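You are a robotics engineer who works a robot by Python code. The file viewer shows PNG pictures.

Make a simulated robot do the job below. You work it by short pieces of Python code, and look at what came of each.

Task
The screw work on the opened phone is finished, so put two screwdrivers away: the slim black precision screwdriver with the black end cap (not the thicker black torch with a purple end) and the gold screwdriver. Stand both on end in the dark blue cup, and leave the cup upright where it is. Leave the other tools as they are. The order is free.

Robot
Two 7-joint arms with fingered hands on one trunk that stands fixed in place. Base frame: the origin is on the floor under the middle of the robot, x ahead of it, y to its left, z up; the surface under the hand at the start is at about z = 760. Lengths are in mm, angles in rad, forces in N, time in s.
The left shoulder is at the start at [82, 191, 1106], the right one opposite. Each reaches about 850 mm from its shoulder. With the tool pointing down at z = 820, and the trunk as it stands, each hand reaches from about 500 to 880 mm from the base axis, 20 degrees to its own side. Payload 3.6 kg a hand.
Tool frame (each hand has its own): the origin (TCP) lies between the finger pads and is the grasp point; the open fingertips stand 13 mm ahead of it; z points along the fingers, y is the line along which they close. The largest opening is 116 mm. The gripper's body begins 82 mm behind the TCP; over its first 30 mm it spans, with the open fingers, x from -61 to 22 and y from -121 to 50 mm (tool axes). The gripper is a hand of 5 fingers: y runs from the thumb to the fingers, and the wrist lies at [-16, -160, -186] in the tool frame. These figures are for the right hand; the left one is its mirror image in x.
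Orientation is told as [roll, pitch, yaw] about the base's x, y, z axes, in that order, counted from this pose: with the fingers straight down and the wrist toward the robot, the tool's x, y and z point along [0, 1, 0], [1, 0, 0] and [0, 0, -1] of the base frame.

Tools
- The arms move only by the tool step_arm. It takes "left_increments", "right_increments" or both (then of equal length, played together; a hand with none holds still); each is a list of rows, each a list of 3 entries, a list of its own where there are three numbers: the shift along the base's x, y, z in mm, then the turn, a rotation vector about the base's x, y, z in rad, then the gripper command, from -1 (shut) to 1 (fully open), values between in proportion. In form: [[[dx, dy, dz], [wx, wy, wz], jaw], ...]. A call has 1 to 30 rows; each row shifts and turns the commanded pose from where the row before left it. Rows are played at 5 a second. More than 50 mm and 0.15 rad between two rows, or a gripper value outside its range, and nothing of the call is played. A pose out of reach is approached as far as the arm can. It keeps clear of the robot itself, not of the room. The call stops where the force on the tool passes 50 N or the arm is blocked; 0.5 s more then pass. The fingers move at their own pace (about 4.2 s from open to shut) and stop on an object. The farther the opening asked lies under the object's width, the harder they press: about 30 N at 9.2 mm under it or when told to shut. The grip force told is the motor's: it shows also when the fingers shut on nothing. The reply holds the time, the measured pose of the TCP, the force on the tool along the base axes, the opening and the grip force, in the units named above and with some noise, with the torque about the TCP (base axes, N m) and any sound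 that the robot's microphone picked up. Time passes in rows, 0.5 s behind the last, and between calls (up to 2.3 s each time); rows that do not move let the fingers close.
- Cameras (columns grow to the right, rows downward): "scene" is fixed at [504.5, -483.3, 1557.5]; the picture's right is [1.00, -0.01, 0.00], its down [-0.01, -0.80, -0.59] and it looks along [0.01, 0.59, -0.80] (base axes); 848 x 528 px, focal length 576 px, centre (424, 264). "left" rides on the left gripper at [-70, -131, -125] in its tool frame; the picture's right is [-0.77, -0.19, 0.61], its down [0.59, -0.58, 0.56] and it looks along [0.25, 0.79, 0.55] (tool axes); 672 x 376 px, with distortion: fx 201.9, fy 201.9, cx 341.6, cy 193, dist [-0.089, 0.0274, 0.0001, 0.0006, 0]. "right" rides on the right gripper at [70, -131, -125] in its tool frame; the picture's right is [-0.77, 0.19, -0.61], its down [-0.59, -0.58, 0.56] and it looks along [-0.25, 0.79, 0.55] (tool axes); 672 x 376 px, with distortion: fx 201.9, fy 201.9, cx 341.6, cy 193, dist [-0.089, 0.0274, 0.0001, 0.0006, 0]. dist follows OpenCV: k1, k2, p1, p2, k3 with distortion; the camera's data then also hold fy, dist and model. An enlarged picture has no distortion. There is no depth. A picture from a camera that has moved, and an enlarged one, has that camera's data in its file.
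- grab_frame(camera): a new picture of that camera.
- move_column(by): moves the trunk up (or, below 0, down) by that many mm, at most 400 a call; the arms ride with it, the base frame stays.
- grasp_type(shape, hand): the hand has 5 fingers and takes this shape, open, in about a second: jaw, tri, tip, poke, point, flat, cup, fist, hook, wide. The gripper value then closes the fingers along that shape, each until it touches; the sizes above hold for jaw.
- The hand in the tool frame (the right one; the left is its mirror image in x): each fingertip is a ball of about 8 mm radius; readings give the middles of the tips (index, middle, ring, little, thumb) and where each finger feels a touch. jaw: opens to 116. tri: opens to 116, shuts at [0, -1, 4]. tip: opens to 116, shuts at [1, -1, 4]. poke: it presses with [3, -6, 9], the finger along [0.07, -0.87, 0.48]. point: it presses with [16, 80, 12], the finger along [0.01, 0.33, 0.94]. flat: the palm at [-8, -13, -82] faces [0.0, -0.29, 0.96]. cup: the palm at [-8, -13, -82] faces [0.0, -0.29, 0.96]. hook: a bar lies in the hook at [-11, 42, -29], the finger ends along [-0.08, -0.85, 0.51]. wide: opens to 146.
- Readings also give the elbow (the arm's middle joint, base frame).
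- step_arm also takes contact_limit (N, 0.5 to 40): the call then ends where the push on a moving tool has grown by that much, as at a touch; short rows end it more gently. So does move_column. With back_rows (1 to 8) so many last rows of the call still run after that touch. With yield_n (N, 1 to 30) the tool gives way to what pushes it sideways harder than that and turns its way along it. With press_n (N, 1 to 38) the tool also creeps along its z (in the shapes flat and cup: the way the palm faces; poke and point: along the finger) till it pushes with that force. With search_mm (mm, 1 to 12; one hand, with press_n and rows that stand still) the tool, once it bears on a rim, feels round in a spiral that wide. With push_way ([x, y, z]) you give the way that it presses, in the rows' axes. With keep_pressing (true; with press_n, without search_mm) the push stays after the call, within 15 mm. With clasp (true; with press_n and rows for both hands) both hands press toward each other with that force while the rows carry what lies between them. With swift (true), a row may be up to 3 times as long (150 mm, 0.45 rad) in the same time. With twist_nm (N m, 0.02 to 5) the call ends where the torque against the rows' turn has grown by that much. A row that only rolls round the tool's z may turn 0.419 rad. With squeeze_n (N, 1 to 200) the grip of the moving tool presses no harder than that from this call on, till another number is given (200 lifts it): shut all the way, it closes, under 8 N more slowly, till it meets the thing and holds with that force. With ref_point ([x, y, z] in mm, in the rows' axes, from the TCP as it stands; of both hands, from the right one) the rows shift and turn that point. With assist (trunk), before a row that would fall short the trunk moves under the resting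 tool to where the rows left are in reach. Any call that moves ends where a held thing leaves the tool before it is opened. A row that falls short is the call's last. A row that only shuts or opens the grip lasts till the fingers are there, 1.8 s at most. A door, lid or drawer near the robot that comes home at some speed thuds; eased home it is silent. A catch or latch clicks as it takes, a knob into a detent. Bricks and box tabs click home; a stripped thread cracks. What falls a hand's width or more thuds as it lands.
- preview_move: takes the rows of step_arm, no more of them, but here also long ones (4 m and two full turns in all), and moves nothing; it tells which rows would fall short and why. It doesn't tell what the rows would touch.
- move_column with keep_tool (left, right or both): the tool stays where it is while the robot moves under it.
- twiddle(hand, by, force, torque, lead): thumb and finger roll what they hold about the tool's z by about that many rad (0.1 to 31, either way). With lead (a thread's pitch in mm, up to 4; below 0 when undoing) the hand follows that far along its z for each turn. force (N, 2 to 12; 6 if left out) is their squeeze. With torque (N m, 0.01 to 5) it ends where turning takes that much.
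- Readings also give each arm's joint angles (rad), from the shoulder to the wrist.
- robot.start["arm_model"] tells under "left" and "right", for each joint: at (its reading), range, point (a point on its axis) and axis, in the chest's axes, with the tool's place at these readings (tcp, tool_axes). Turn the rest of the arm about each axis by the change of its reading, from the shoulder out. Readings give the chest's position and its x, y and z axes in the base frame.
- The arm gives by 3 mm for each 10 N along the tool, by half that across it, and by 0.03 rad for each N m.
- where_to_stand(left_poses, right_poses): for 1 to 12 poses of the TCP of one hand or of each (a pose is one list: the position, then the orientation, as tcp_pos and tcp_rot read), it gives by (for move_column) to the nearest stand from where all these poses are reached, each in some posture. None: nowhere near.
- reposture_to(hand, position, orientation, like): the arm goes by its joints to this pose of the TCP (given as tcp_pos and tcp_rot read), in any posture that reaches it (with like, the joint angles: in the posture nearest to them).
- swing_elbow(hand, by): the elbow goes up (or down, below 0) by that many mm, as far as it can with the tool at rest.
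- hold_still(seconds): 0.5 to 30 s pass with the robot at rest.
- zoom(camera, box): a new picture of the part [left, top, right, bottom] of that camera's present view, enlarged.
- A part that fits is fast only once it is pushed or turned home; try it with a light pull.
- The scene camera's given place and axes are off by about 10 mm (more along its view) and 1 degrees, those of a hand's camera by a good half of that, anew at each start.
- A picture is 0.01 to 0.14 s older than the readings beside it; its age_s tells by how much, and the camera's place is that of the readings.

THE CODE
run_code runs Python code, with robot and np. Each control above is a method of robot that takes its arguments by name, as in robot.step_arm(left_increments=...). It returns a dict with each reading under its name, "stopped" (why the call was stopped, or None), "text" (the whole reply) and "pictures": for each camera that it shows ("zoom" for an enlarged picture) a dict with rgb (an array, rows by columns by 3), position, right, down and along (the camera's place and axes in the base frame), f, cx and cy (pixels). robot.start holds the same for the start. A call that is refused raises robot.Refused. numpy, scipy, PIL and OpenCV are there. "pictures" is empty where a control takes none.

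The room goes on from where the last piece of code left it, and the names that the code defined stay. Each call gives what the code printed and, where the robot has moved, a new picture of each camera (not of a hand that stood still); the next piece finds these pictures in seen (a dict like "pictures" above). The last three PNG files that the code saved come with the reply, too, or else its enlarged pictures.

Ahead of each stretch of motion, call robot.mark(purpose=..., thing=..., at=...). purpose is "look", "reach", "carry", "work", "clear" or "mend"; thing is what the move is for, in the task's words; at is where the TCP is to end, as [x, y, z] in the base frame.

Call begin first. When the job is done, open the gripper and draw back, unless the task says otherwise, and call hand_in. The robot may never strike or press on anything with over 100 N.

Request:
begin()

```text
The code runs in /workdir/runs/start0.
time_s: 0.0
left_tcp_pos: [556.0, 278.4, 990.1]
left_tcp_rot: [0.001, 0.001, -0.001]
left_wrist_force: [-0.9, -0.8, 0.4]
left_torque: [0.03, 0.01, 0.01]
left_grip_width: 115.8
left_gripper_force: 0.0
left_shape: jaw
left_fingertips: [[-9.6, 65.8, 4.9], [10.3, 66.4, 4.4], [28.2, 66.4, 0.4], [44.3, 66.2, -20.2], [0.3, -66.8, 4.0]]
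left_joint angles: [0.709, 0.799, 0.194, 2.147, 0.719, -1.827, 0.422]
left_elbow: [253.4, 395.0, 945.5]
right_tcp_pos: [551.4, -229.7, 962.4]
right_tcp_rot: [-0.001, 0.001, 0.0]
right_wrist_force: [-0.8, -0.2, -1.0]
right_torque: [0.01, 0.0, 0.02]
right_grip_width: 115.9
right_gripper_force: 0.1
right_shape: jaw
right_fingertips: [[8.7, 66.0, 5.5], [-9.7, 66.3, 4.6], [-27.5, 65.2, -0.3], [-43.2, 65.8, -20.1], [-0.1, -66.5, 4.7]]
right_joint angles: [0.71, 0.99, -0.103, 2.227, 0.761, -1.656, 0.745]
right_elbow: [243.3, -426.5, 979.9]
trunk travel left (down, up): [-299.0, 463.0]
chest position: [48.9, 0.5, 1106.8]
chest axes: [[0.9869, -0.0002, -0.1612], [0.0002, 1.0, 0.0], [0.1612, 0.0, 0.9869]]
at 0 s; pictures: scene, right, left
```

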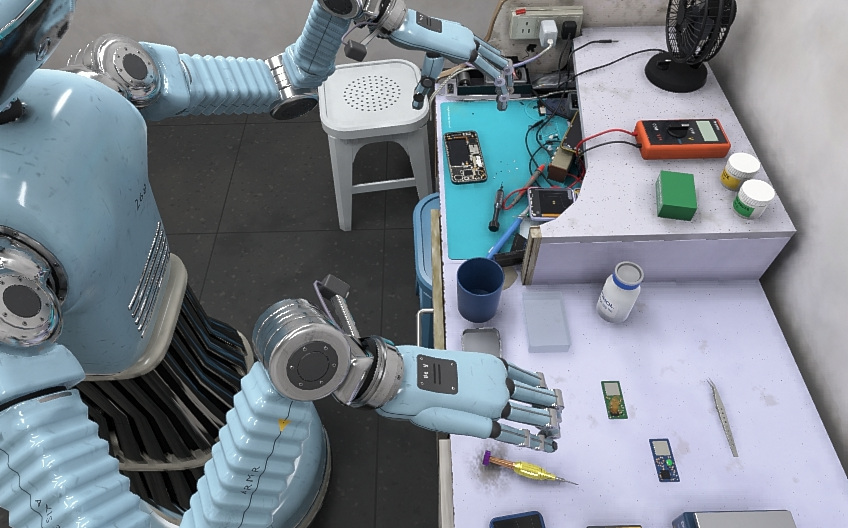

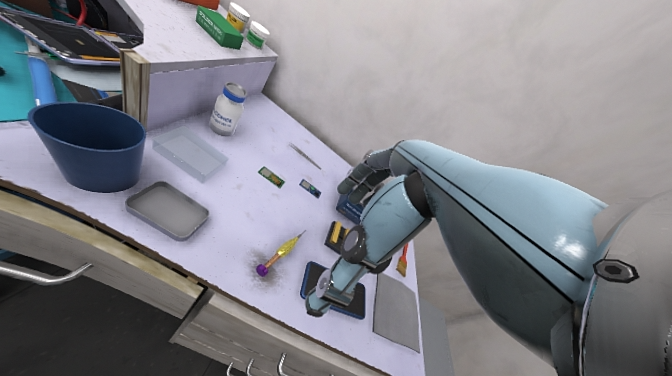

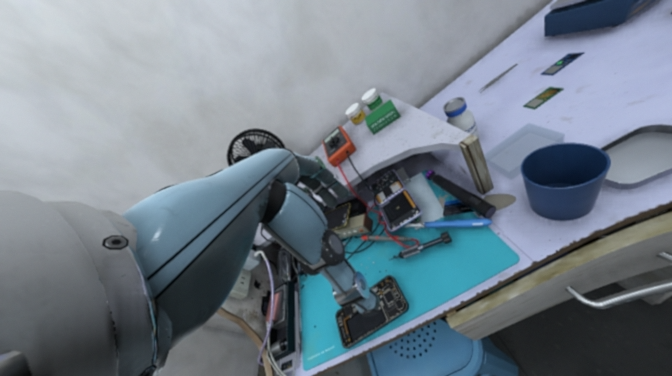

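```python
from PIL import Image
import json
print(robot.start.keys())
for k,v in robot.start['pictures'].items():
    print(k,{a:b for a,b in v.items() if a!='rgb'})
print(robot.start['arm_model'])
z1=robot.zoom(camera='scene',box=[430,150,590,290])
z2=robot.zoom(camera='scene',box=[465,425,595,505])
z3=robot.zoom(camera='left',box=[370,170,520,270])
```

```text
dict_keys(['stopped', 'text', 'time_s', 'left_tcp_pos', 'left_tcp_rot', 'left_wrist_force', 'left_torque', 'left_grip_width', 'left_gripper_force', 'left_shape', 'left_fingertips', 'left_joint angles', 'left_elbow', 'right_tcp_pos', 'right_tcp_rot', 'right_wrist_force', 'right_torque', 'right_grip_width', 'right_gripper_force', 'right_shape', 'right_fingertips', 'right_joint angles', 'right_elbow', 'trunk travel left (down, up)', 'chest position', 'chest axes', 'pictures', 'arm_model'])
scene {'position': array([ 504.5, -483.3, 1557.5]), 'right': array([ 0.9999, -0.011 ,  0.    ]), 'down': array([-0.0088, -0.8042, -0.5943]), 'along': array([ 0.0065,  0.5943, -0.8042]), 'f': 575.9, 'cx': 424.0, 'cy': 264.0, 'age_s': 0.103}
right {'position': array([ 421.7, -160.2, 1088. ]), 'right': array([ 0.1871, -0.7692,  0.6111]), 'down': array([-0.5772, -0.5893, -0.5652]), 'along': array([ 0.7949, -0.247 , -0.5543]), 'f': 201.9, 'cx': 341.6, 'cy': 193.0, 'fy': 201.9, 'dist': array([-0.089 ,  0.0274,  0.0001,  0.0006,  0.    ]), 'model': 'radial', 'age_s': 0.052}
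left {'position': array([ 425.1,  209.2, 1114.9]), 'right': array([-0.1864, -0.7702, -0.6099]), 'down': array([-0.5772,  0.5882, -0.5663]), 'along': array([ 0.795 ,  0.2465, -0.5542]), 'f': 201.9, 'cx': 341.6, 'cy': 193.0, 'fy': 201.9, 'dist': array([-0.089 ,  0.0274,  0.0001,  0.0006,  0.    ]), 'model': 'radial', 'age_s': 0.04}
{'left': {'at': [0.70808, 0.79901, 0.19408, 2.14588, 0.71942, -1.82719, 0.4215], 'range': [[-1.15192, 2.96706], [-0.40143, 2.56563], [-2.56563, 2.56563], [0.03491, 2.51327], [-2.86234, 2.86234], [-2.00713, 2.00713], [-3.00197, 3.00197]], 'point': [[19.6, 124.6, 0.1], [32.7, 191.2, 4.7], [86.1, 252.4, -41.7], [230.9, 393.9, -128.7], [280.1, 372.7, -48.3], [331.8, 295.2, 124.0], [378.0, 295.2, 94.2]], 'axis': [[0.0001, -0.9553, -0.2955], [0.7594, -0.1922, 0.6216], [-0.5713, -0.6542, 0.4956], [0.452, -0.7548, -0.4754], [-0.2642, 0.3957, -0.8795], [-0.2214, -0.9125, -0.3441], [-0.8411, 0.0001, 0.5409]], 'slides': [False, False, False, False, False, False, False], 'tcp': [519.8, 279.0, -34.2], 'tool_axes': [[0.0001, 1.0, -0.0001], [0.987, -0.0001, 0.1608], [0.1608, -0.0001, -0.987]]}, 'right': {'at': [0.71105, 0.98873, -0.10263, 2.22669, 0.76079, -1.65684, 0.74508], 'range': [[-1.15192, 2.96706], [-0.40143, 2.56563], [-2.56563, 2.56563], [0.03491, 2.51327], [-2.86234, 2.86234], [-2.00713, 2.00713], [-3.00197, 3.00197]], 'point': [[19.6, -124.6, 0.1], [32.7, -191.2, 4.7], [79.9, -264.2, -30.0], [213.2, -427.2, -94.9], [268.8, -378.4, -32.7], [332.1, -246.0, 97.0], [378.3, -246.0, 67.2]], 'axis': [[-0.0001, -0.9553, 0.2955], [-0.7574, -0.1929, -0.6238], [0.504, -0.7801, -0.3708], [-0.3353, -0.5724, 0.7483], [0.3233, 0.6762, 0.662], [0.3673, -0.7344, 0.5707], [0.8411, 0.0003, -0.5409]], 'slides': [False, False, False, False, False, False, False], 'tcp':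 [520.1, -229.7, -61.2], 'tool_axes': [[-0.0007, 1.0, -0.0006], [0.987, 0.0008, 0.1608], [0.1608, -0.0005, -0.987]]}}
at 0 s; pictures: 002_zoom.png, 003_zoom.png, 004_zoom.png
```

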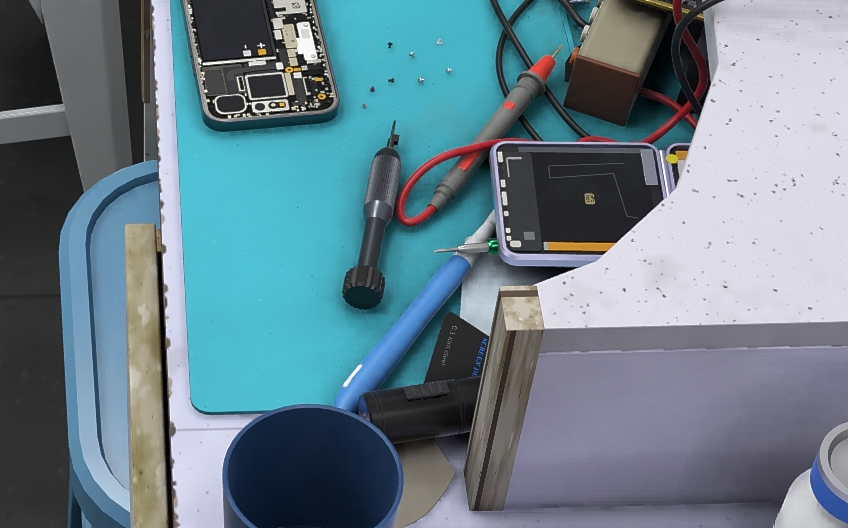

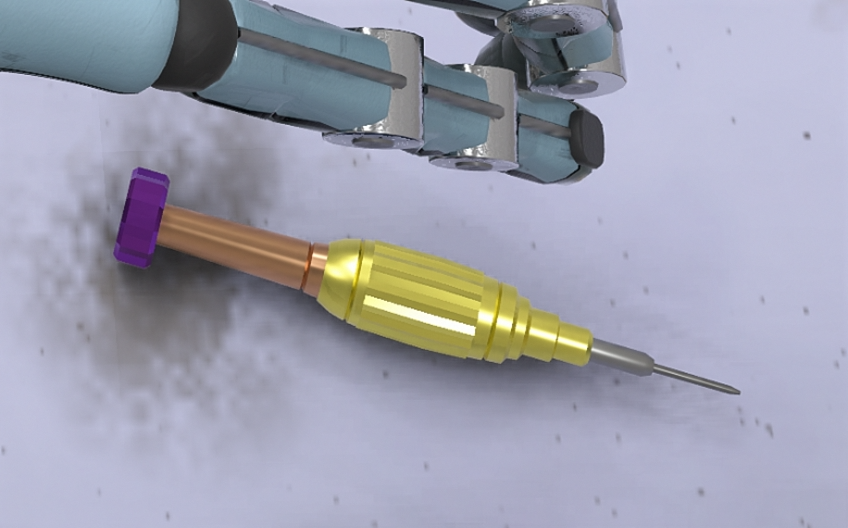

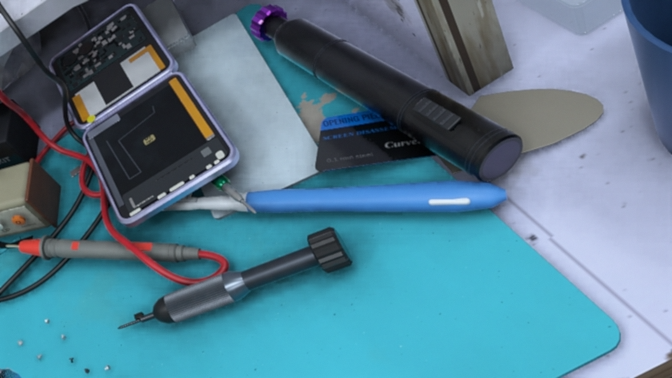

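```python
def P(r): 
    return r['pictures']['zoom']
for z in (z1,z2,z3): print({a:b for a,b in P(z).items() if a!='rgb'}, P(z)['rgb'].shape)
z4=robot.zoom(camera='scene',box=[435,245,545,335])
z5=robot.zoom(camera='right',box=[230,215,330,290])
z6=robot.zoom(camera='right',box=[10,80,190,210])
for z in (z4,z5,z6): print({a:b for a,b in P(z).items() if a!='rgb'}, P(z)['rgb'].shape)
```

```text
{'position': array([ 504.5, -483.3, 1557.5]), 'right': array([ 0.9999, -0.011 ,  0.    ]), 'down': array([-0.0088, -0.8042, -0.5943]), 'along': array([ 0.0065,  0.5943, -0.8042]), 'f': 2172.1, 'cx': 99.7, 'cy': 429.9, 'age_s': 0.103} (528, 848, 3)
{'position': array([ 504.5, -483.3, 1557.5]), 'right': array([ 0.9999, -0.011 ,  0.    ]), 'down': array([-0.0088, -0.8042, -0.5943]), 'along': array([ 0.0065,  0.5943, -0.8042]), 'f': 3756.9, 'cx': -267.4, 'cy': -1047.1, 'age_s': 0.103} (528, 848, 3)
{'position': array([ 425.1,  209.2, 1114.9]), 'right': array([-0.1864, -0.7702, -0.6099]), 'down': array([-0.5772,  0.5882, -0.5663]), 'along': array([ 0.795 ,  0.2465, -0.5542]), 'f': 716.0, 'cx': -51.8, 'cy': 86.5, 'age_s': 0.04} (378, 672, 3)
{'position': array([ 504.5, -483.3, 1557.5]), 'right': array([ 0.9999, -0.011 ,  0.    ]), 'down': array([-0.0088, -0.8042, -0.5943]), 'along': array([ 0.0065,  0.5943, -0.8042]), 'f': 3378.9, 'cx': 36.8, 'cy': 111.5, 'age_s': 0.103} (528, 848, 3)
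{'position': array([ 421.7, -160.2, 1088. ]), 'right': array([ 0.1871, -0.7692,  0.6111]), 'down': array([-0.5772, -0.5893, -0.5652]), 'along': array([ 0.7949, -0.247 , -0.5543]), 'f': 961.3, 'cx': 641.6, 'cy': -105.0, 'age_s': 0.052} (378, 672, 3)
{'position': array([ 421.7, -160.2, 1088. ]), 'right': array([ 0.1871, -0.7692,  0.6111]), 'down': array([-0.5772, -0.5893, -0.5652]), 'along': array([ 0.7949, -0.247 , -0.5543]), 'f': 545.1, 'cx': 1013.0, 'cy': 328.0, 'age_s': 0.052} (378, 672, 3)
at 0 s; pictures: 005_zoom.png, 006_zoom.png, 007_zoom.png
```

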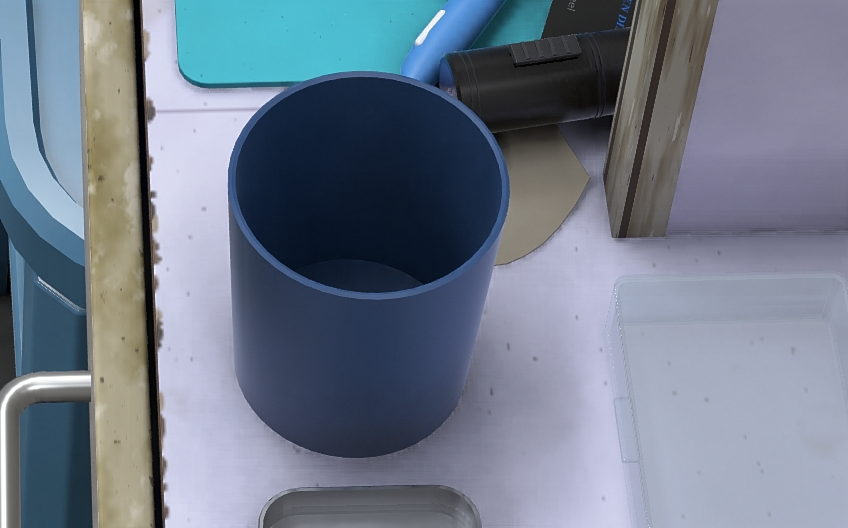

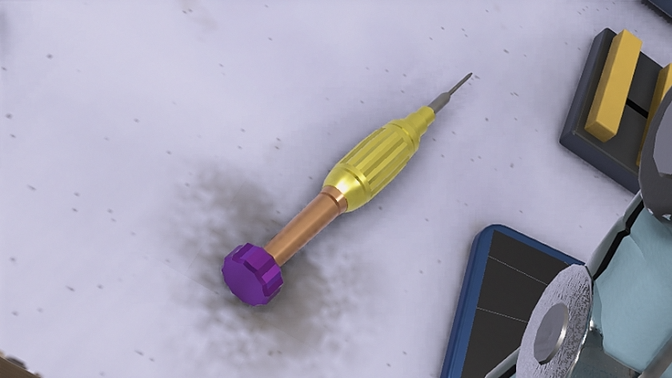

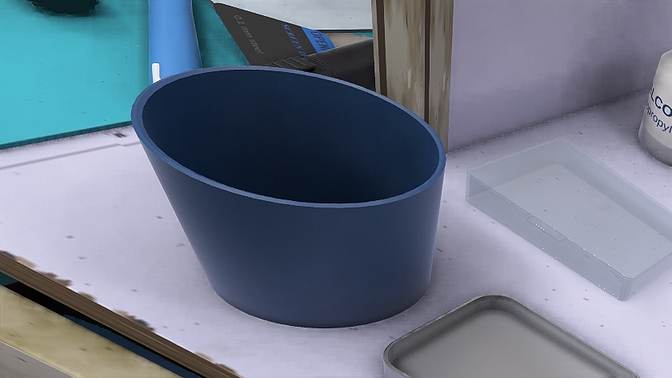

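```python
def ray(p,u,v):
    d=p['along']+p['right']*(u-p['cx'])/p['f']+p['down']*(v-p['cy'])/p['f']
    return np.array(p['position'],float), d/np.linalg.norm(d)
def onz(p,u,v,z):
    o,d=ray(p,u,v); return o+d*(z-o[2])/d[2]
def tri(*rs):
    A=np.zeros((3,3));b=np.zeros(3)
    for o,d in rs:
        M=np.eye(3)-np.outer(d,d);A+=M;b+=M@o
    x=np.linalg.solve(A,b)
    return x,[np.linalg.norm(np.cross(x-o,d)) for o,d in rs]
def proj(p,X):
    X=np.atleast_2d(X)-p['position']
    z=X@p['along']
    return np.stack([p['cx']+p['f']*(X@p['right'])/z,p['cy']+p['f']*(X@p['down'])/z],-1)
np.set_printoptions(precision=3,suppress=True)
print('gold tip',tri(ray(P(z2),739,392),ray(P(z5),471,73)))
print('gold cap',tri(ray(P(z2),142,217),ray(P(z5),253,274)))
print('gold neck',tri(ray(P(z2),322,272),ray(P(z5),337,197)))
print('gold nose',tri(ray(P(z2),590,346),ray(P(z5),431,110)))
print('black tip',tri(ray(P(z1),394,121),ray(P(z3),118,328)))
print('black cap',tri(ray(P(z1),364,287),ray(P(z3),329,250)))
print('black neck',tri(ray(P(z1),377,215),ray(P(z3),240,284)))
print('black nose',tri(ray(P(z1),390,149),ray(P(z3),155,314)))
from scipy.optimize import least_squares
rim4=[(228,180),(365,71),(510,186),(370,299),(260,110),(470,104),(265,258),(470,264)]
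rim6=[(131,116),(240,66),(447,160),(335,208),(200,184),(400,107),(170,76),(420,192)]
def res(q):
    out=[]
    for p,pts in ((P(z4),rim4),(P(z6),rim6)):
        for u,v in pts:
            X=onz(p,u,v,q[2]); out.append(np.hypot(X[0]-q[0],X[1]-q[1])-q[3])
    return out
s=least_squares(res,[590,20,850,38]);print(s.x,s.fun)
z7=robot.zoom(camera='left',box=[500,125,630,230])
print({a:b for a,b in P(z7).items() if a!='rgb'})
```

```text
gold tip (array([ 718.7  , -259.366,  740.481]), [np.float64(0.49358274717976164), np.float64(0.4935827471799595)])
gold cap (array([ 595.901, -218.308,  728.591]), [np.float64(1.8376579698061164), np.float64(1.8376579698061146)])
gold neck (array([ 634.164, -231.756,  734.394]), [np.float64(0.7626845833184197), np.float64(0.762684583318504)])
gold nose (array([ 688.656, -249.599,  740.572]), [np.float64(0.5035369585754809), np.float64(0.5035369585755258)])
black tip (array([666.117, 323.144, 733.971]), [np.float64(2.8014920118895876), np.float64(2.801492011889578)])
black cap (array([637.438, 200.167, 743.949]), [np.float64(4.442507844121997), np.float64(4.442507844121931)])
black neck (array([647.955, 248.226, 742.094]), [np.float64(4.898849452116503), np.float64(4.898849452116665)])
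black nose (array([660.567, 298.81 , 737.333]), [np.float64(3.8849038106551785), np.float64(3.8849038106551177)])
[594.478  44.446 829.67   39.249] [ -2.982 -16.011   4.027  11.572 -12.995  -5.164   6.298   9.594   8.659
  10.203  -8.122  -7.032   2.459  -0.538  10.982 -10.95 ]
{'position': array([ 425.1,  209.2, 1114.9]), 'right': array([-0.186, -0.77 , -0.61 ]), 'down': array([-0.577,  0.588, -0.566]), 'along': array([ 0.795,  0.246, -0.554]), 'f': 675.2, 'cx': -453.4, 'cy': 244.7, 'age_s': 0.04}
at 0 s; pictures: 008_zoom.png
```

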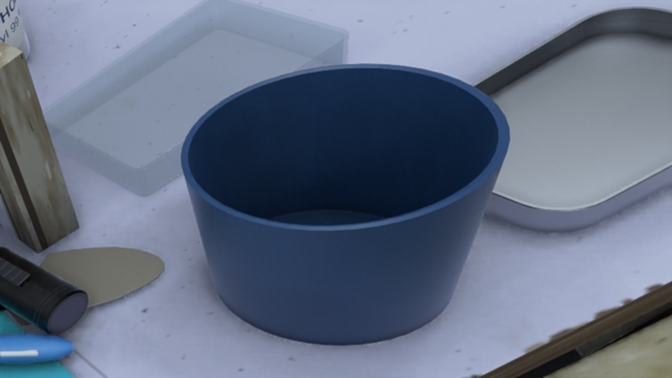

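```python
z8=robot.zoom(camera='scene',box=[395,0,555,120])
z9=robot.zoom(camera='scene',box=[440,340,600,470])
z10=robot.zoom(camera='right',box=[280,130,460,330])
```

```text
at 0 s; pictures: 009_zoom.png, 010_zoom.png, 011_zoom.png
```

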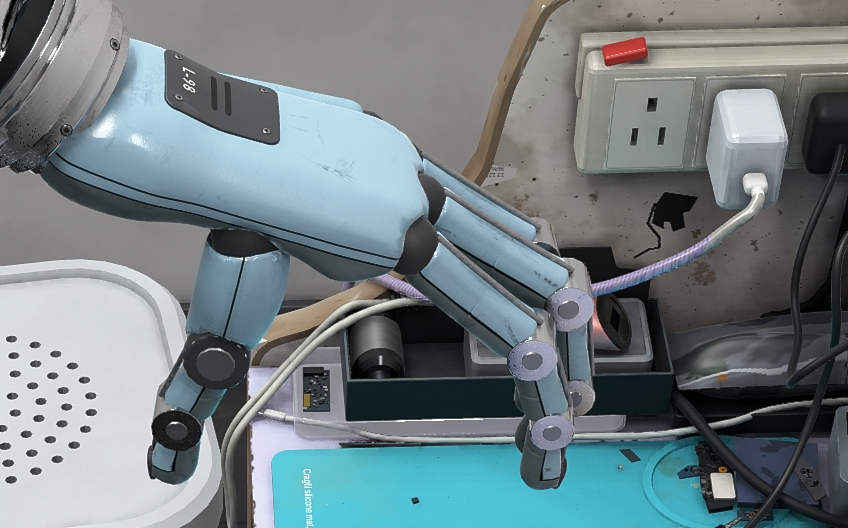

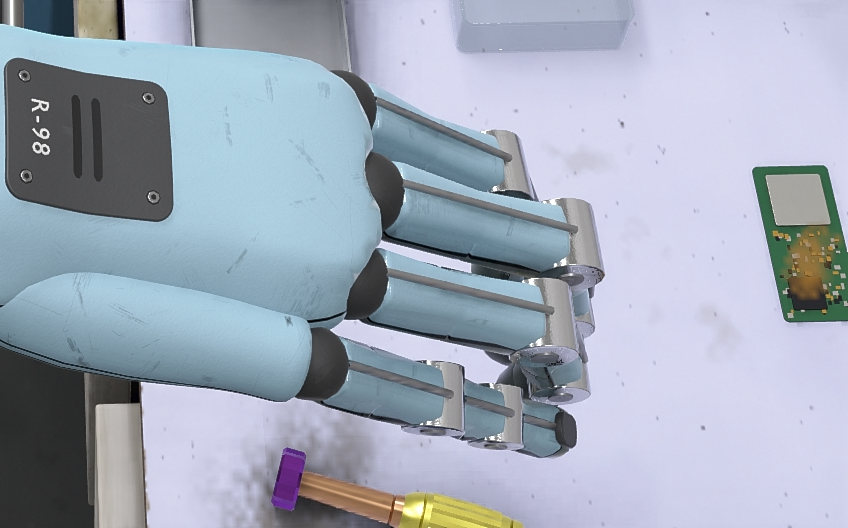

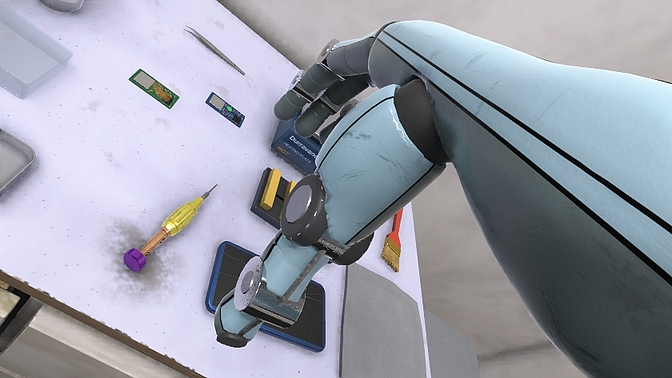

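```python
from scipy.spatial.transform import Rotation as Rot
import cv2
R0=np.array([[0,1,0],[1,0,0],[0,0,-1]],float).T
def Rtool(rpy): return Rot.from_euler('xyz',rpy).as_matrix()@R0
def tips(r,h):
    return np.array(r[h+'_tcp_pos'])+np.array(r[h+'_fingertips'])@Rtool(r[h+'_tcp_rot']).T
S=robot.start
def overlay(p,X,name,rad=8):
    im=np.ascontiguousarray(p['rgb']).copy()
    for x in np.atleast_2d(X):
        uv=proj(p,x)[0]; z=(x-p['position'])@p['along']
        cv2.circle(im,(int(round(uv[0])),int(round(uv[1]))),max(1,int(rad*p['f']/z)),(255,0,0),1)
        cv2.circle(im,(int(round(uv[0])),int(round(uv[1]))),1,(255,0,0),1)
    Image.fromarray(im).save(name)
overlay(P(z8),tips(S,'left'),'a.png');overlay(P(z9),tips(S,'right'),'b.png');overlay(P(z10),tips(S,'right'),'c.png')
print(proj(P(z8),tips(S,'left')),proj(P(z9),tips(S,'right')),proj(P(z10),tips(S,'right')))
```

```text
[[503.806 420.185]
 [501.137 384.416]
 [498.249 344.745]
 [499.593 269.129]
 [133.808 402.759]] [[436.345 221.726]
 [445.695 284.655]
 [452.02  342.175]
 [473.111 373.409]
 [-48.667 255.864]] [[286.098 112.564]
 [307.606 127.478]
 [331.549 139.595]
 [369.282 136.745]
 [244.435 319.574]]
at 0 s; pictures: a.png, b.png, c.png
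```

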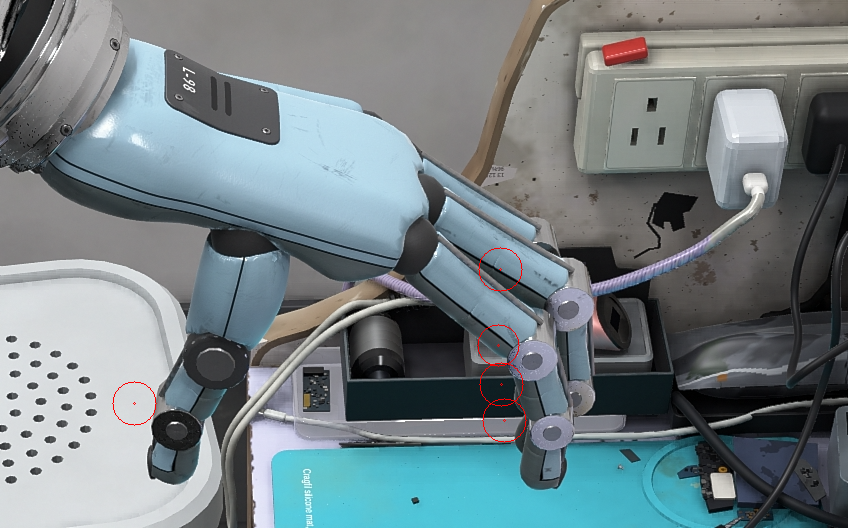

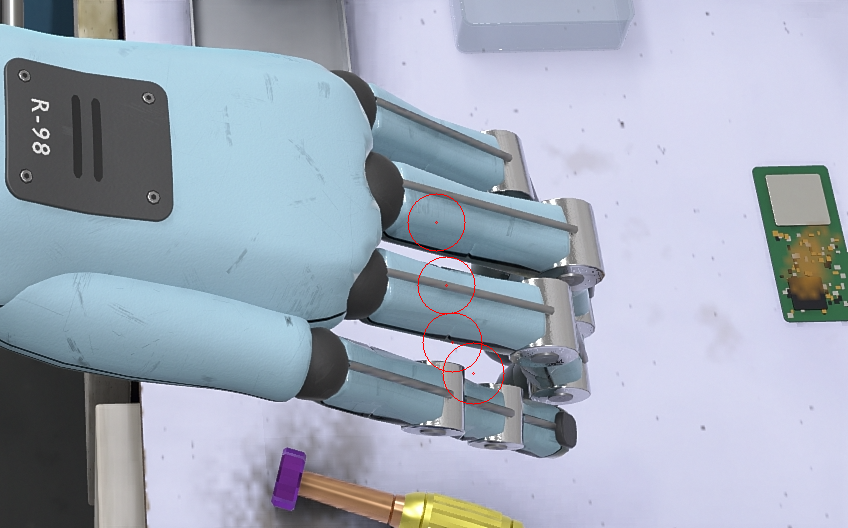

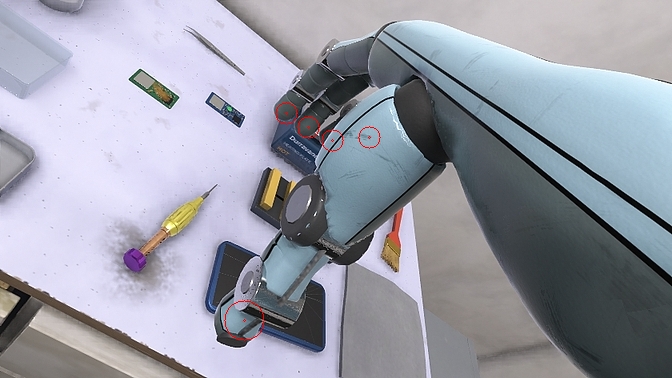

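```python
def tiles(cam,x0,y0,x1,y1,w,h):
    out=[]
    for y in range(y0,y1,h):
        for x in range(x0,x1,w):
            W,H=(848,528) if cam=='scene' else (672,376)
            xx=min(x,W-w-8);yy=min(y,H-h-5)
            out.append(P(robot.zoom(camera=cam,box=[xx,yy,xx+w+8,yy+h+5])))
    return out
T={'scene':tiles('scene',420,80,848,528,180,112),'right':tiles('right',0,0,400,330,135,75),'left':tiles('left',290,0,672,376,130,75)}
def ortho(ts,z,xr=(520,1000),yr=(-400,500),s=1.6,fix=None):
    xs=np.arange(xr[1],xr[0],-1/s);ys=np.arange(yr[1],yr[0],-1/s)
    X,Y=np.meshgrid(xs,ys,indexing='ij')
    pts=np.stack([X,Y,np.full_like(X,z)],-1).reshape(-1,3)
    out=np.zeros(X.shape+(3,),np.uint8);best=np.full(X.shape,0.)
    for p in ts:
        q=fix(p) if fix else p
        uv=proj(q,pts).reshape(X.shape+(2,)).astype(np.float32)
        H,W=p['rgb'].shape[:2]
        m=np.minimum(np.minimum(uv[...,0],W-1-uv[...,0]),np.minimum(uv[...,1],H-1-uv[...,1]))
        m[((pts-q['position'])@q['along']).reshape(X.shape)<0]=-1
        im=cv2.remap(np.ascontiguousarray(p['rgb']),uv[...,0],uv[...,1],cv2.INTER_LINEAR)
        k=m>best;out[k]=im[k];best[k]=m[k]
    return out
O={k:ortho(v,750) for k,v in T.items()}
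for k in O: Image.fromarray(O[k]).save('o_%s.png'%k)
```

```text
at 0 s; pictures: o_scene.png, o_right.png, o_left.png
```

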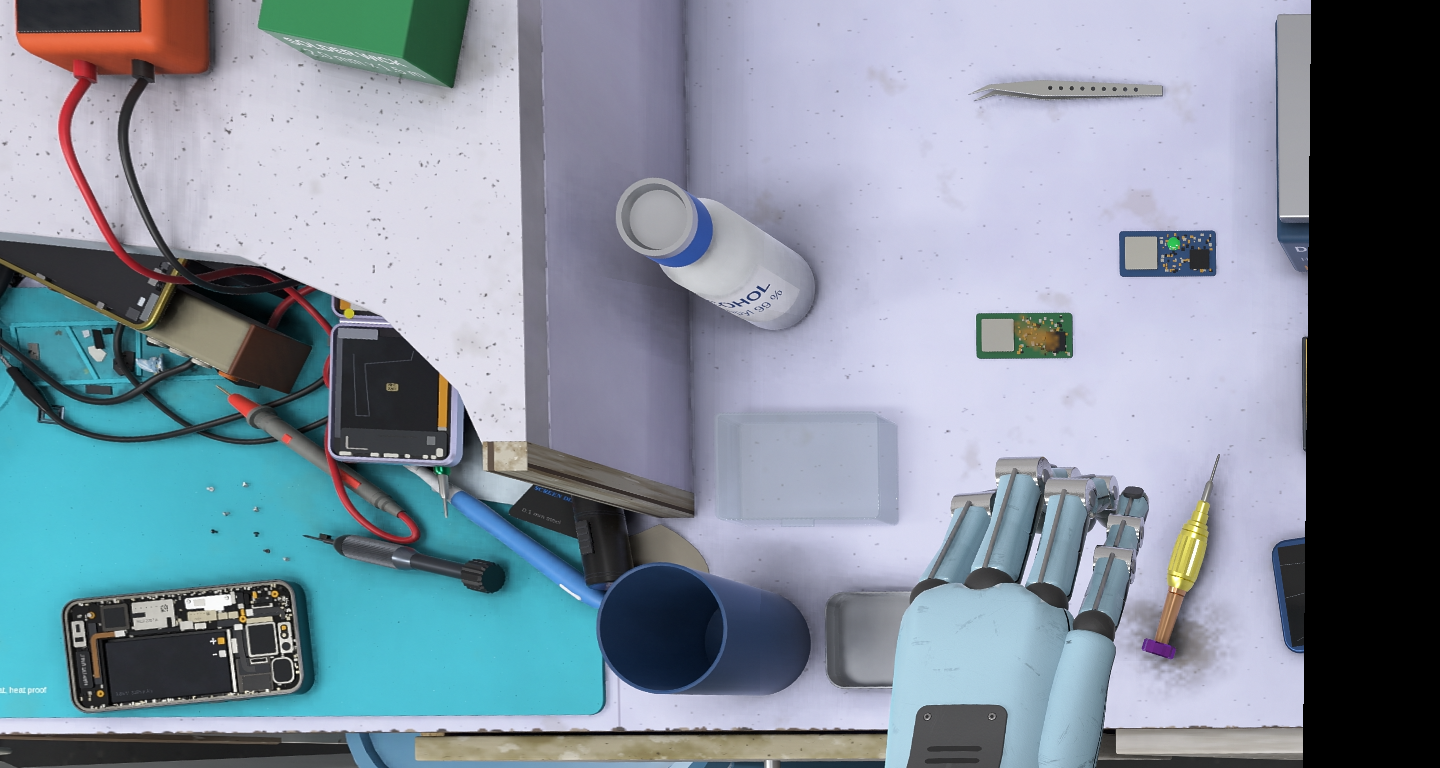

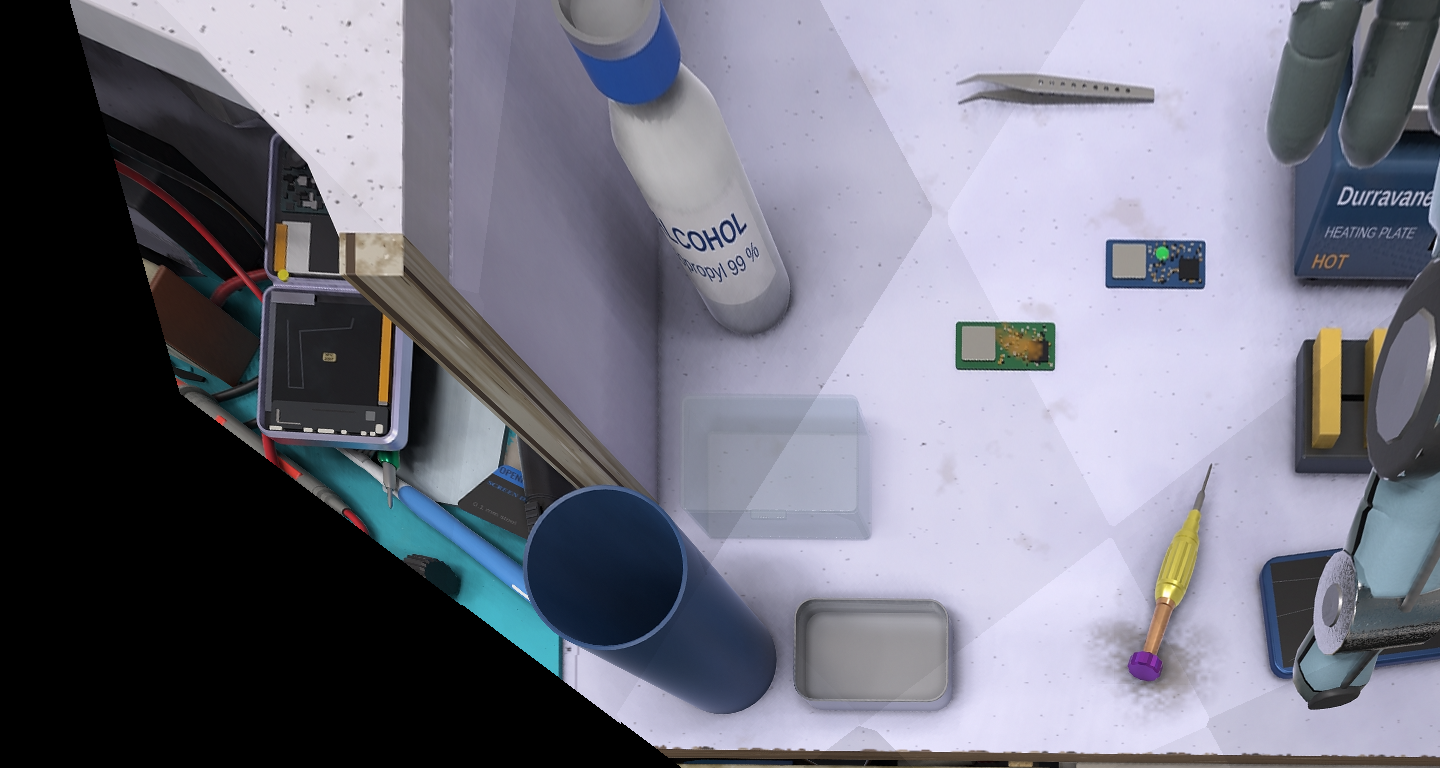

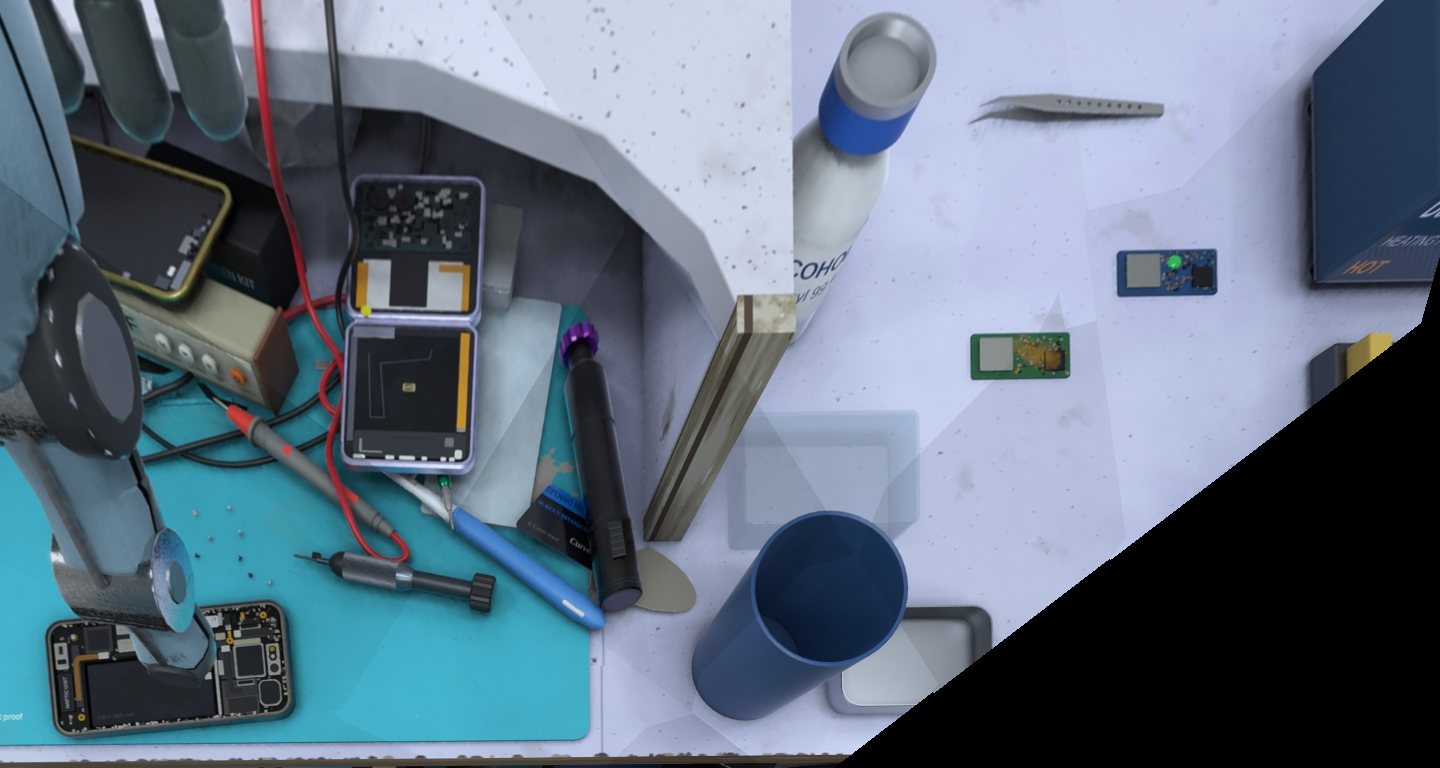

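```python
C0={k:{a:np.array(b) if a in('position','right','down','along') else b for a,b in S['pictures'][k].items() if a!='rgb'} for k in ('scene','right','left')}
def Rc(p):
    M=np.stack([p['right'],p['down'],p['along']],1);u,s,vt=np.linalg.svd(M);return u@vt
def o2n(cam,uv):
    X=np.array([1000-uv[1]/1.6,500-uv[0]/1.6,750])-C0[cam]['position'];c=Rc(C0[cam]).T@X;return c[:2]/c[2]
def z2n(p,uv): return np.array([(uv[0]-p['cx'])/p['f'],(uv[1]-p['cy'])/p['f']])
cor={'led':[(1174,243),(1162,253),(1174,261)],'gsq':[(997,335),(978,343),(996,354)],'bsq':[(1141,253),(1129,261),(1143,270)],
'tw':[(1163,90),(1154,95),(1164,108)],'chip':[(392,387),(329,357),(409,387)],'ydot':[(348,313),(283,274),(366,310)],
'p1':[(527,471),(403,275),(795,332)],'p2':[(526,442),(402,234),(795,295)],'p3':[(484,471),(340,274),(737,333)],
'cup':[(662,628),(606,566),(829,589)],'gtip':[(1219,455),(1211,464),None],'btip':[(304,535),None,(293,555)],
's1':[(210,488),None,(194,512)],'s2':[(245,484),None,(229,508)],'s3':[(286,558),None,(270,582)],'ph1':[(100,693),None,(81,717)],'ph2':[(274,594),None,(263,615)],
'grtip':[(447,517),(391,508),(454,531)],'gb1':[(976,313),(956,322),(971,334)],'gb2':[(1073,357),(1055,370),(1070,378)],'bb1':[(1119,231),(1106,240),(1117,250)],'bb2':[(1216,276),(1205,289),(1217,294)]}
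cams=['scene','right','left']
obs=[] # (cam, pic geometry, name or fixed X, normalized uv, sigma)
for n,l in cor.items():
    for c,uv in zip(cams,l):
        if uv: obs.append((c,C0[c],n,o2n(c,uv),0.0008 if c=='scene' else 0.002))
tl,tr=tips(S,'left'),tips(S,'right')
obs+= [('scene',C0['scene'],tl[0],z2n(P(z8),(542,468)),0.002),('scene',C0['scene'],tl[4],z2n(P(z8),(172,461)),0.002),('scene',C0['scene'],tr[3],z2n(P(z9),(543,428)),0.003),
 ('right',C0['right'],tr[0],z2n(P(z10),(285,109)),0.008),('right',C0['right'],tr[1],z2n(P(z10),(306,125)),0.008),('right',C0['right'],tr[4],z2n(P(z10),(236,322)),0.02)]
def fixp(p,d):
    q=dict(p);R=Rc(p);q['position']=np.array(p['position'])+R@d[:3];R2=R@Rot.from_rotvec(d[3:]).as_matrix()
    q['right'],q['down'],q['along']=R2.T;return q
def solve(obs,extra=None):
    names=sorted({o[2] for o in obs if isinstance(o[2],str)})
    X0=[]
    for n in names:
        rs=[]
        for c,p,m,uv,s in obs:
            if isinstance(m,str) and m==n:
                d=Rc(p)@np.r_[uv,1];rs.append((np.array(p['position']),d/np.linalg.norm(d)))
        X0.append(tri(*rs)[0])
    def f(x):
        D={c:x[6*i:6*i+6] for i,c in enumerate(cams)};X=dict(zip(names,x[18:].reshape(-1,3)))
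        r=[];cache={}
        for c,p,m,uv,s in obs:
            if id(p) not in cache: cache[id(p)]=fixp(p,D[c])
            q=cache[id(p)];Y=(X[m] if isinstance(m,str) else m)-q['position']
            r+=list((np.array([Y@q['right'],Y@q['down']])/(Y@q['along'])-uv)/s)
        r+=list(D['scene']/[8,8,15,.013,.013,.013])
        for c in ('right','left'): r+=list(D[c]/[4,4,6,.008,.008,.008])
        for a in('gb2','bb1','bb2'): r.append((X[a][2]-X['gb1'][2])/0.5)
        r.append((X['s3'][2]-X['gb1'][2]-1.5)/1.5)
        if extra: r+=extra(X)
        return np.array(r)
    s=least_squares(f,np.r_[np.zeros(18),np.ravel(X0)],x_scale='jac',loss='soft_l1',f_scale=2)
    cov=np.linalg.inv(s.jac.T@s.jac);sd=np.sqrt(np.diag(cov))
    return {c:s.x[6*i:6*i+6] for i,c in enumerate(cams)},dict(zip(names,s.x[18:].reshape(-1,3))),dict(zip(names,sd[18:].reshape(-1,3))),s
D,X,SD,s=solve(obs)
print(D,s.cost,np.abs(s.fun).max())
for n in X: print(n,X[n],SD[n])
F=lambda z,c: fixp(P(z) if 'pictures' in z else z,D[c])
for n,a,b in [('gold tip',(739,392),(471,73)),('gold cap',(142,217),(253,274)),('gold neck',(322,272),(337,197)),('gold nose',(590,346),(431,110))]:
    print(n,tri(ray(F(z2,'scene'),*a),ray(F(z5,'right'),*b)))
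for n,a,b in [('black tip',(394,121),(118,328)),('black cap',(364,287),(329,250)),('black neck',(377,215),(240,284)),('black nose',(390,149),(155,314))]:
    print(n,tri(ray(F(z1,'scene'),*a),ray(F(z3,'left'),*b)))
```

```text
{'scene': array([ -7.449, -14.02 ,  -3.554,   0.004,  -0.011,   0.015]), 'right': array([ 1.879,  2.06 , -0.239,  0.002, -0.004, -0.008]), 'left': array([-3.698, -0.898, -3.751,  0.008, -0.003,  0.009])} 8.782271390645947 1.7524550360876874
bb1 [ 833.497 -190.212  760.928] [3.081 1.554 3.218]
bb2 [ 805.18  -250.347  760.961] [2.995 1.671 3.212]
bsq [ 819.292 -204.171  762.32 ] [3.005 1.554 3.294]
btip [647.132 315.635 768.269] [2.239 3.451 3.989]
chip [732.65  243.064 785.37 ] [2.277 2.872 3.374]
cup [579.681  39.836 844.248] [1.359 1.504 2.315]
gb1 [ 783.272 -100.504  760.938] [2.628 1.41  3.176]
gb2 [ 755.413 -160.628  760.877] [2.528 1.371 3.15 ]
grtip [655.146 218.052 777.293] [1.868 2.593 3.156]
gsq [ 769.079 -114.117  762.491] [2.534 1.373 3.135]
gtip [ 692.595 -253.047  768.739] [2.311 1.57  3.12 ]
led [ 825.761 -224.353  761.188] [3.093 1.62  3.334]
p1 [657.732  79.072 887.598] [1.51  1.736 2.22 ]
p2 [672.446  79.1   887.896] [1.57  1.75  2.246]
p3 [657.762 102.08  887.59 ] [1.513 1.849 2.249]
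ph1 [550.005 444.633 768.838] [2.269 5.971 5.857]
ph2 [610.416 333.748 769.456] [2.136 3.66  4.155]
s1 [677.328 377.817 763.936] [2.582 4.189 4.413]
s2 [679.812 356.404 763.459] [2.524 3.924 4.272]
s3 [633.901 331.692 763.137] [2.1   3.415 3.553]
tw [ 919.482 -218.812  761.942] [3.8   1.787 3.606]
ydot [777.121 267.418 786.29 ] [2.601 3.133 3.577]
gold tip (array([ 693.373, -252.948,  768.4  ]), [np.float64(0.2222079973371383), np.float64(0.22220799733704974)])
gold cap (array([ 573.492, -214.806,  769.558]), [np.float64(0.34902709792112724), np.float64(0.34902709792109904)])
gold neck (array([ 610.48 , -227.053,  770.374]), [np.float64(0.12531257460752648), np.float64(0.12531257460758546)])
gold nose (array([ 663.821, -243.678,  770.823]), [np.float64(0.11314580034763644), np.float64(0.11314580034766304)])
black tip (array([646.681, 315.284, 768.809]), [np.float64(0.21991075866365395), np.float64(0.2199107586638128)])
black cap (array([620.721, 201.618, 771.952]), [np.float64(0.07881326311884514), np.float64(0.07881326311889864)])
black neck (array([630.342, 246.444, 772.557]), [np.float64(1.014468693251386), np.float64(1.0144686932512539)])
black nose (array([641.763, 293.069, 770.656]), [np.float64(0.5739181216762056), np.float64(0.5739181216763043)])
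at 0 s; pictures: none, as the robot has not moved
```

```python
def grid(im,xr,yr,s,step=10):
    im=im.copy();ov=im.copy()
    for x in range(int(np.ceil(xr[0]/step)*step),int(xr[1]),step):
        v=int((xr[1]-x)*s);cv2.line(ov,(0,v),(im.shape[1],v),(255,255,0),1);cv2.putText(im,str(x),(0,v),0,.4,(255,0,0),1);cv2.putText(ov,str(x),(0,v),0,.4,(255,0,0),1)
    for y in range(int(np.ceil(yr[0]/step)*step),int(yr[1]),step):
        u=int((yr[1]-y)*s);cv2.line(ov,(u,0),(u,im.shape[0]),(255,255,0),1);cv2.putText(im,str(y),(u,12),0,.4,(255,0,0),1);cv2.putText(ov,str(y),(u,12),0,.4,(255,0,0),1)
    return cv2.addWeighted(im,.75,ov,.25,0)
def og(ps,c,z,xr,yr,s=6): return grid(ortho(ps,z,xr,yr,s,fix=lambda p:fixp(p,D[c])),xr,yr,s)
zb=robot.zoom(camera='scene',box=[450,165,560,253])
xr,yr=(590,680),(160,330)
Image.fromarray(np.vstack([og([P(zb)],'scene',772,xr,yr),og([P(z3)],'left',772,xr,yr)])).save('a.png')
xr,yr=(555,705),(-280,-190)
Image.fromarray(np.hstack([og([P(z2)],'scene',770,xr,yr),og([P(z5)],'right',770,xr,yr)])).save('b.png')
xr,yr=(530,630),(-10,90)
Image.fromarray(np.hstack([og([P(z4)],'scene',844.2,xr,yr,5),og([P(z6)],'right',844.2,xr,yr,5),og([P(z7)],'left',844.2,xr,yr,5)])).save('c.png')
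```

```text
at 0 s; pictures: a.png, b.png, c.png
```

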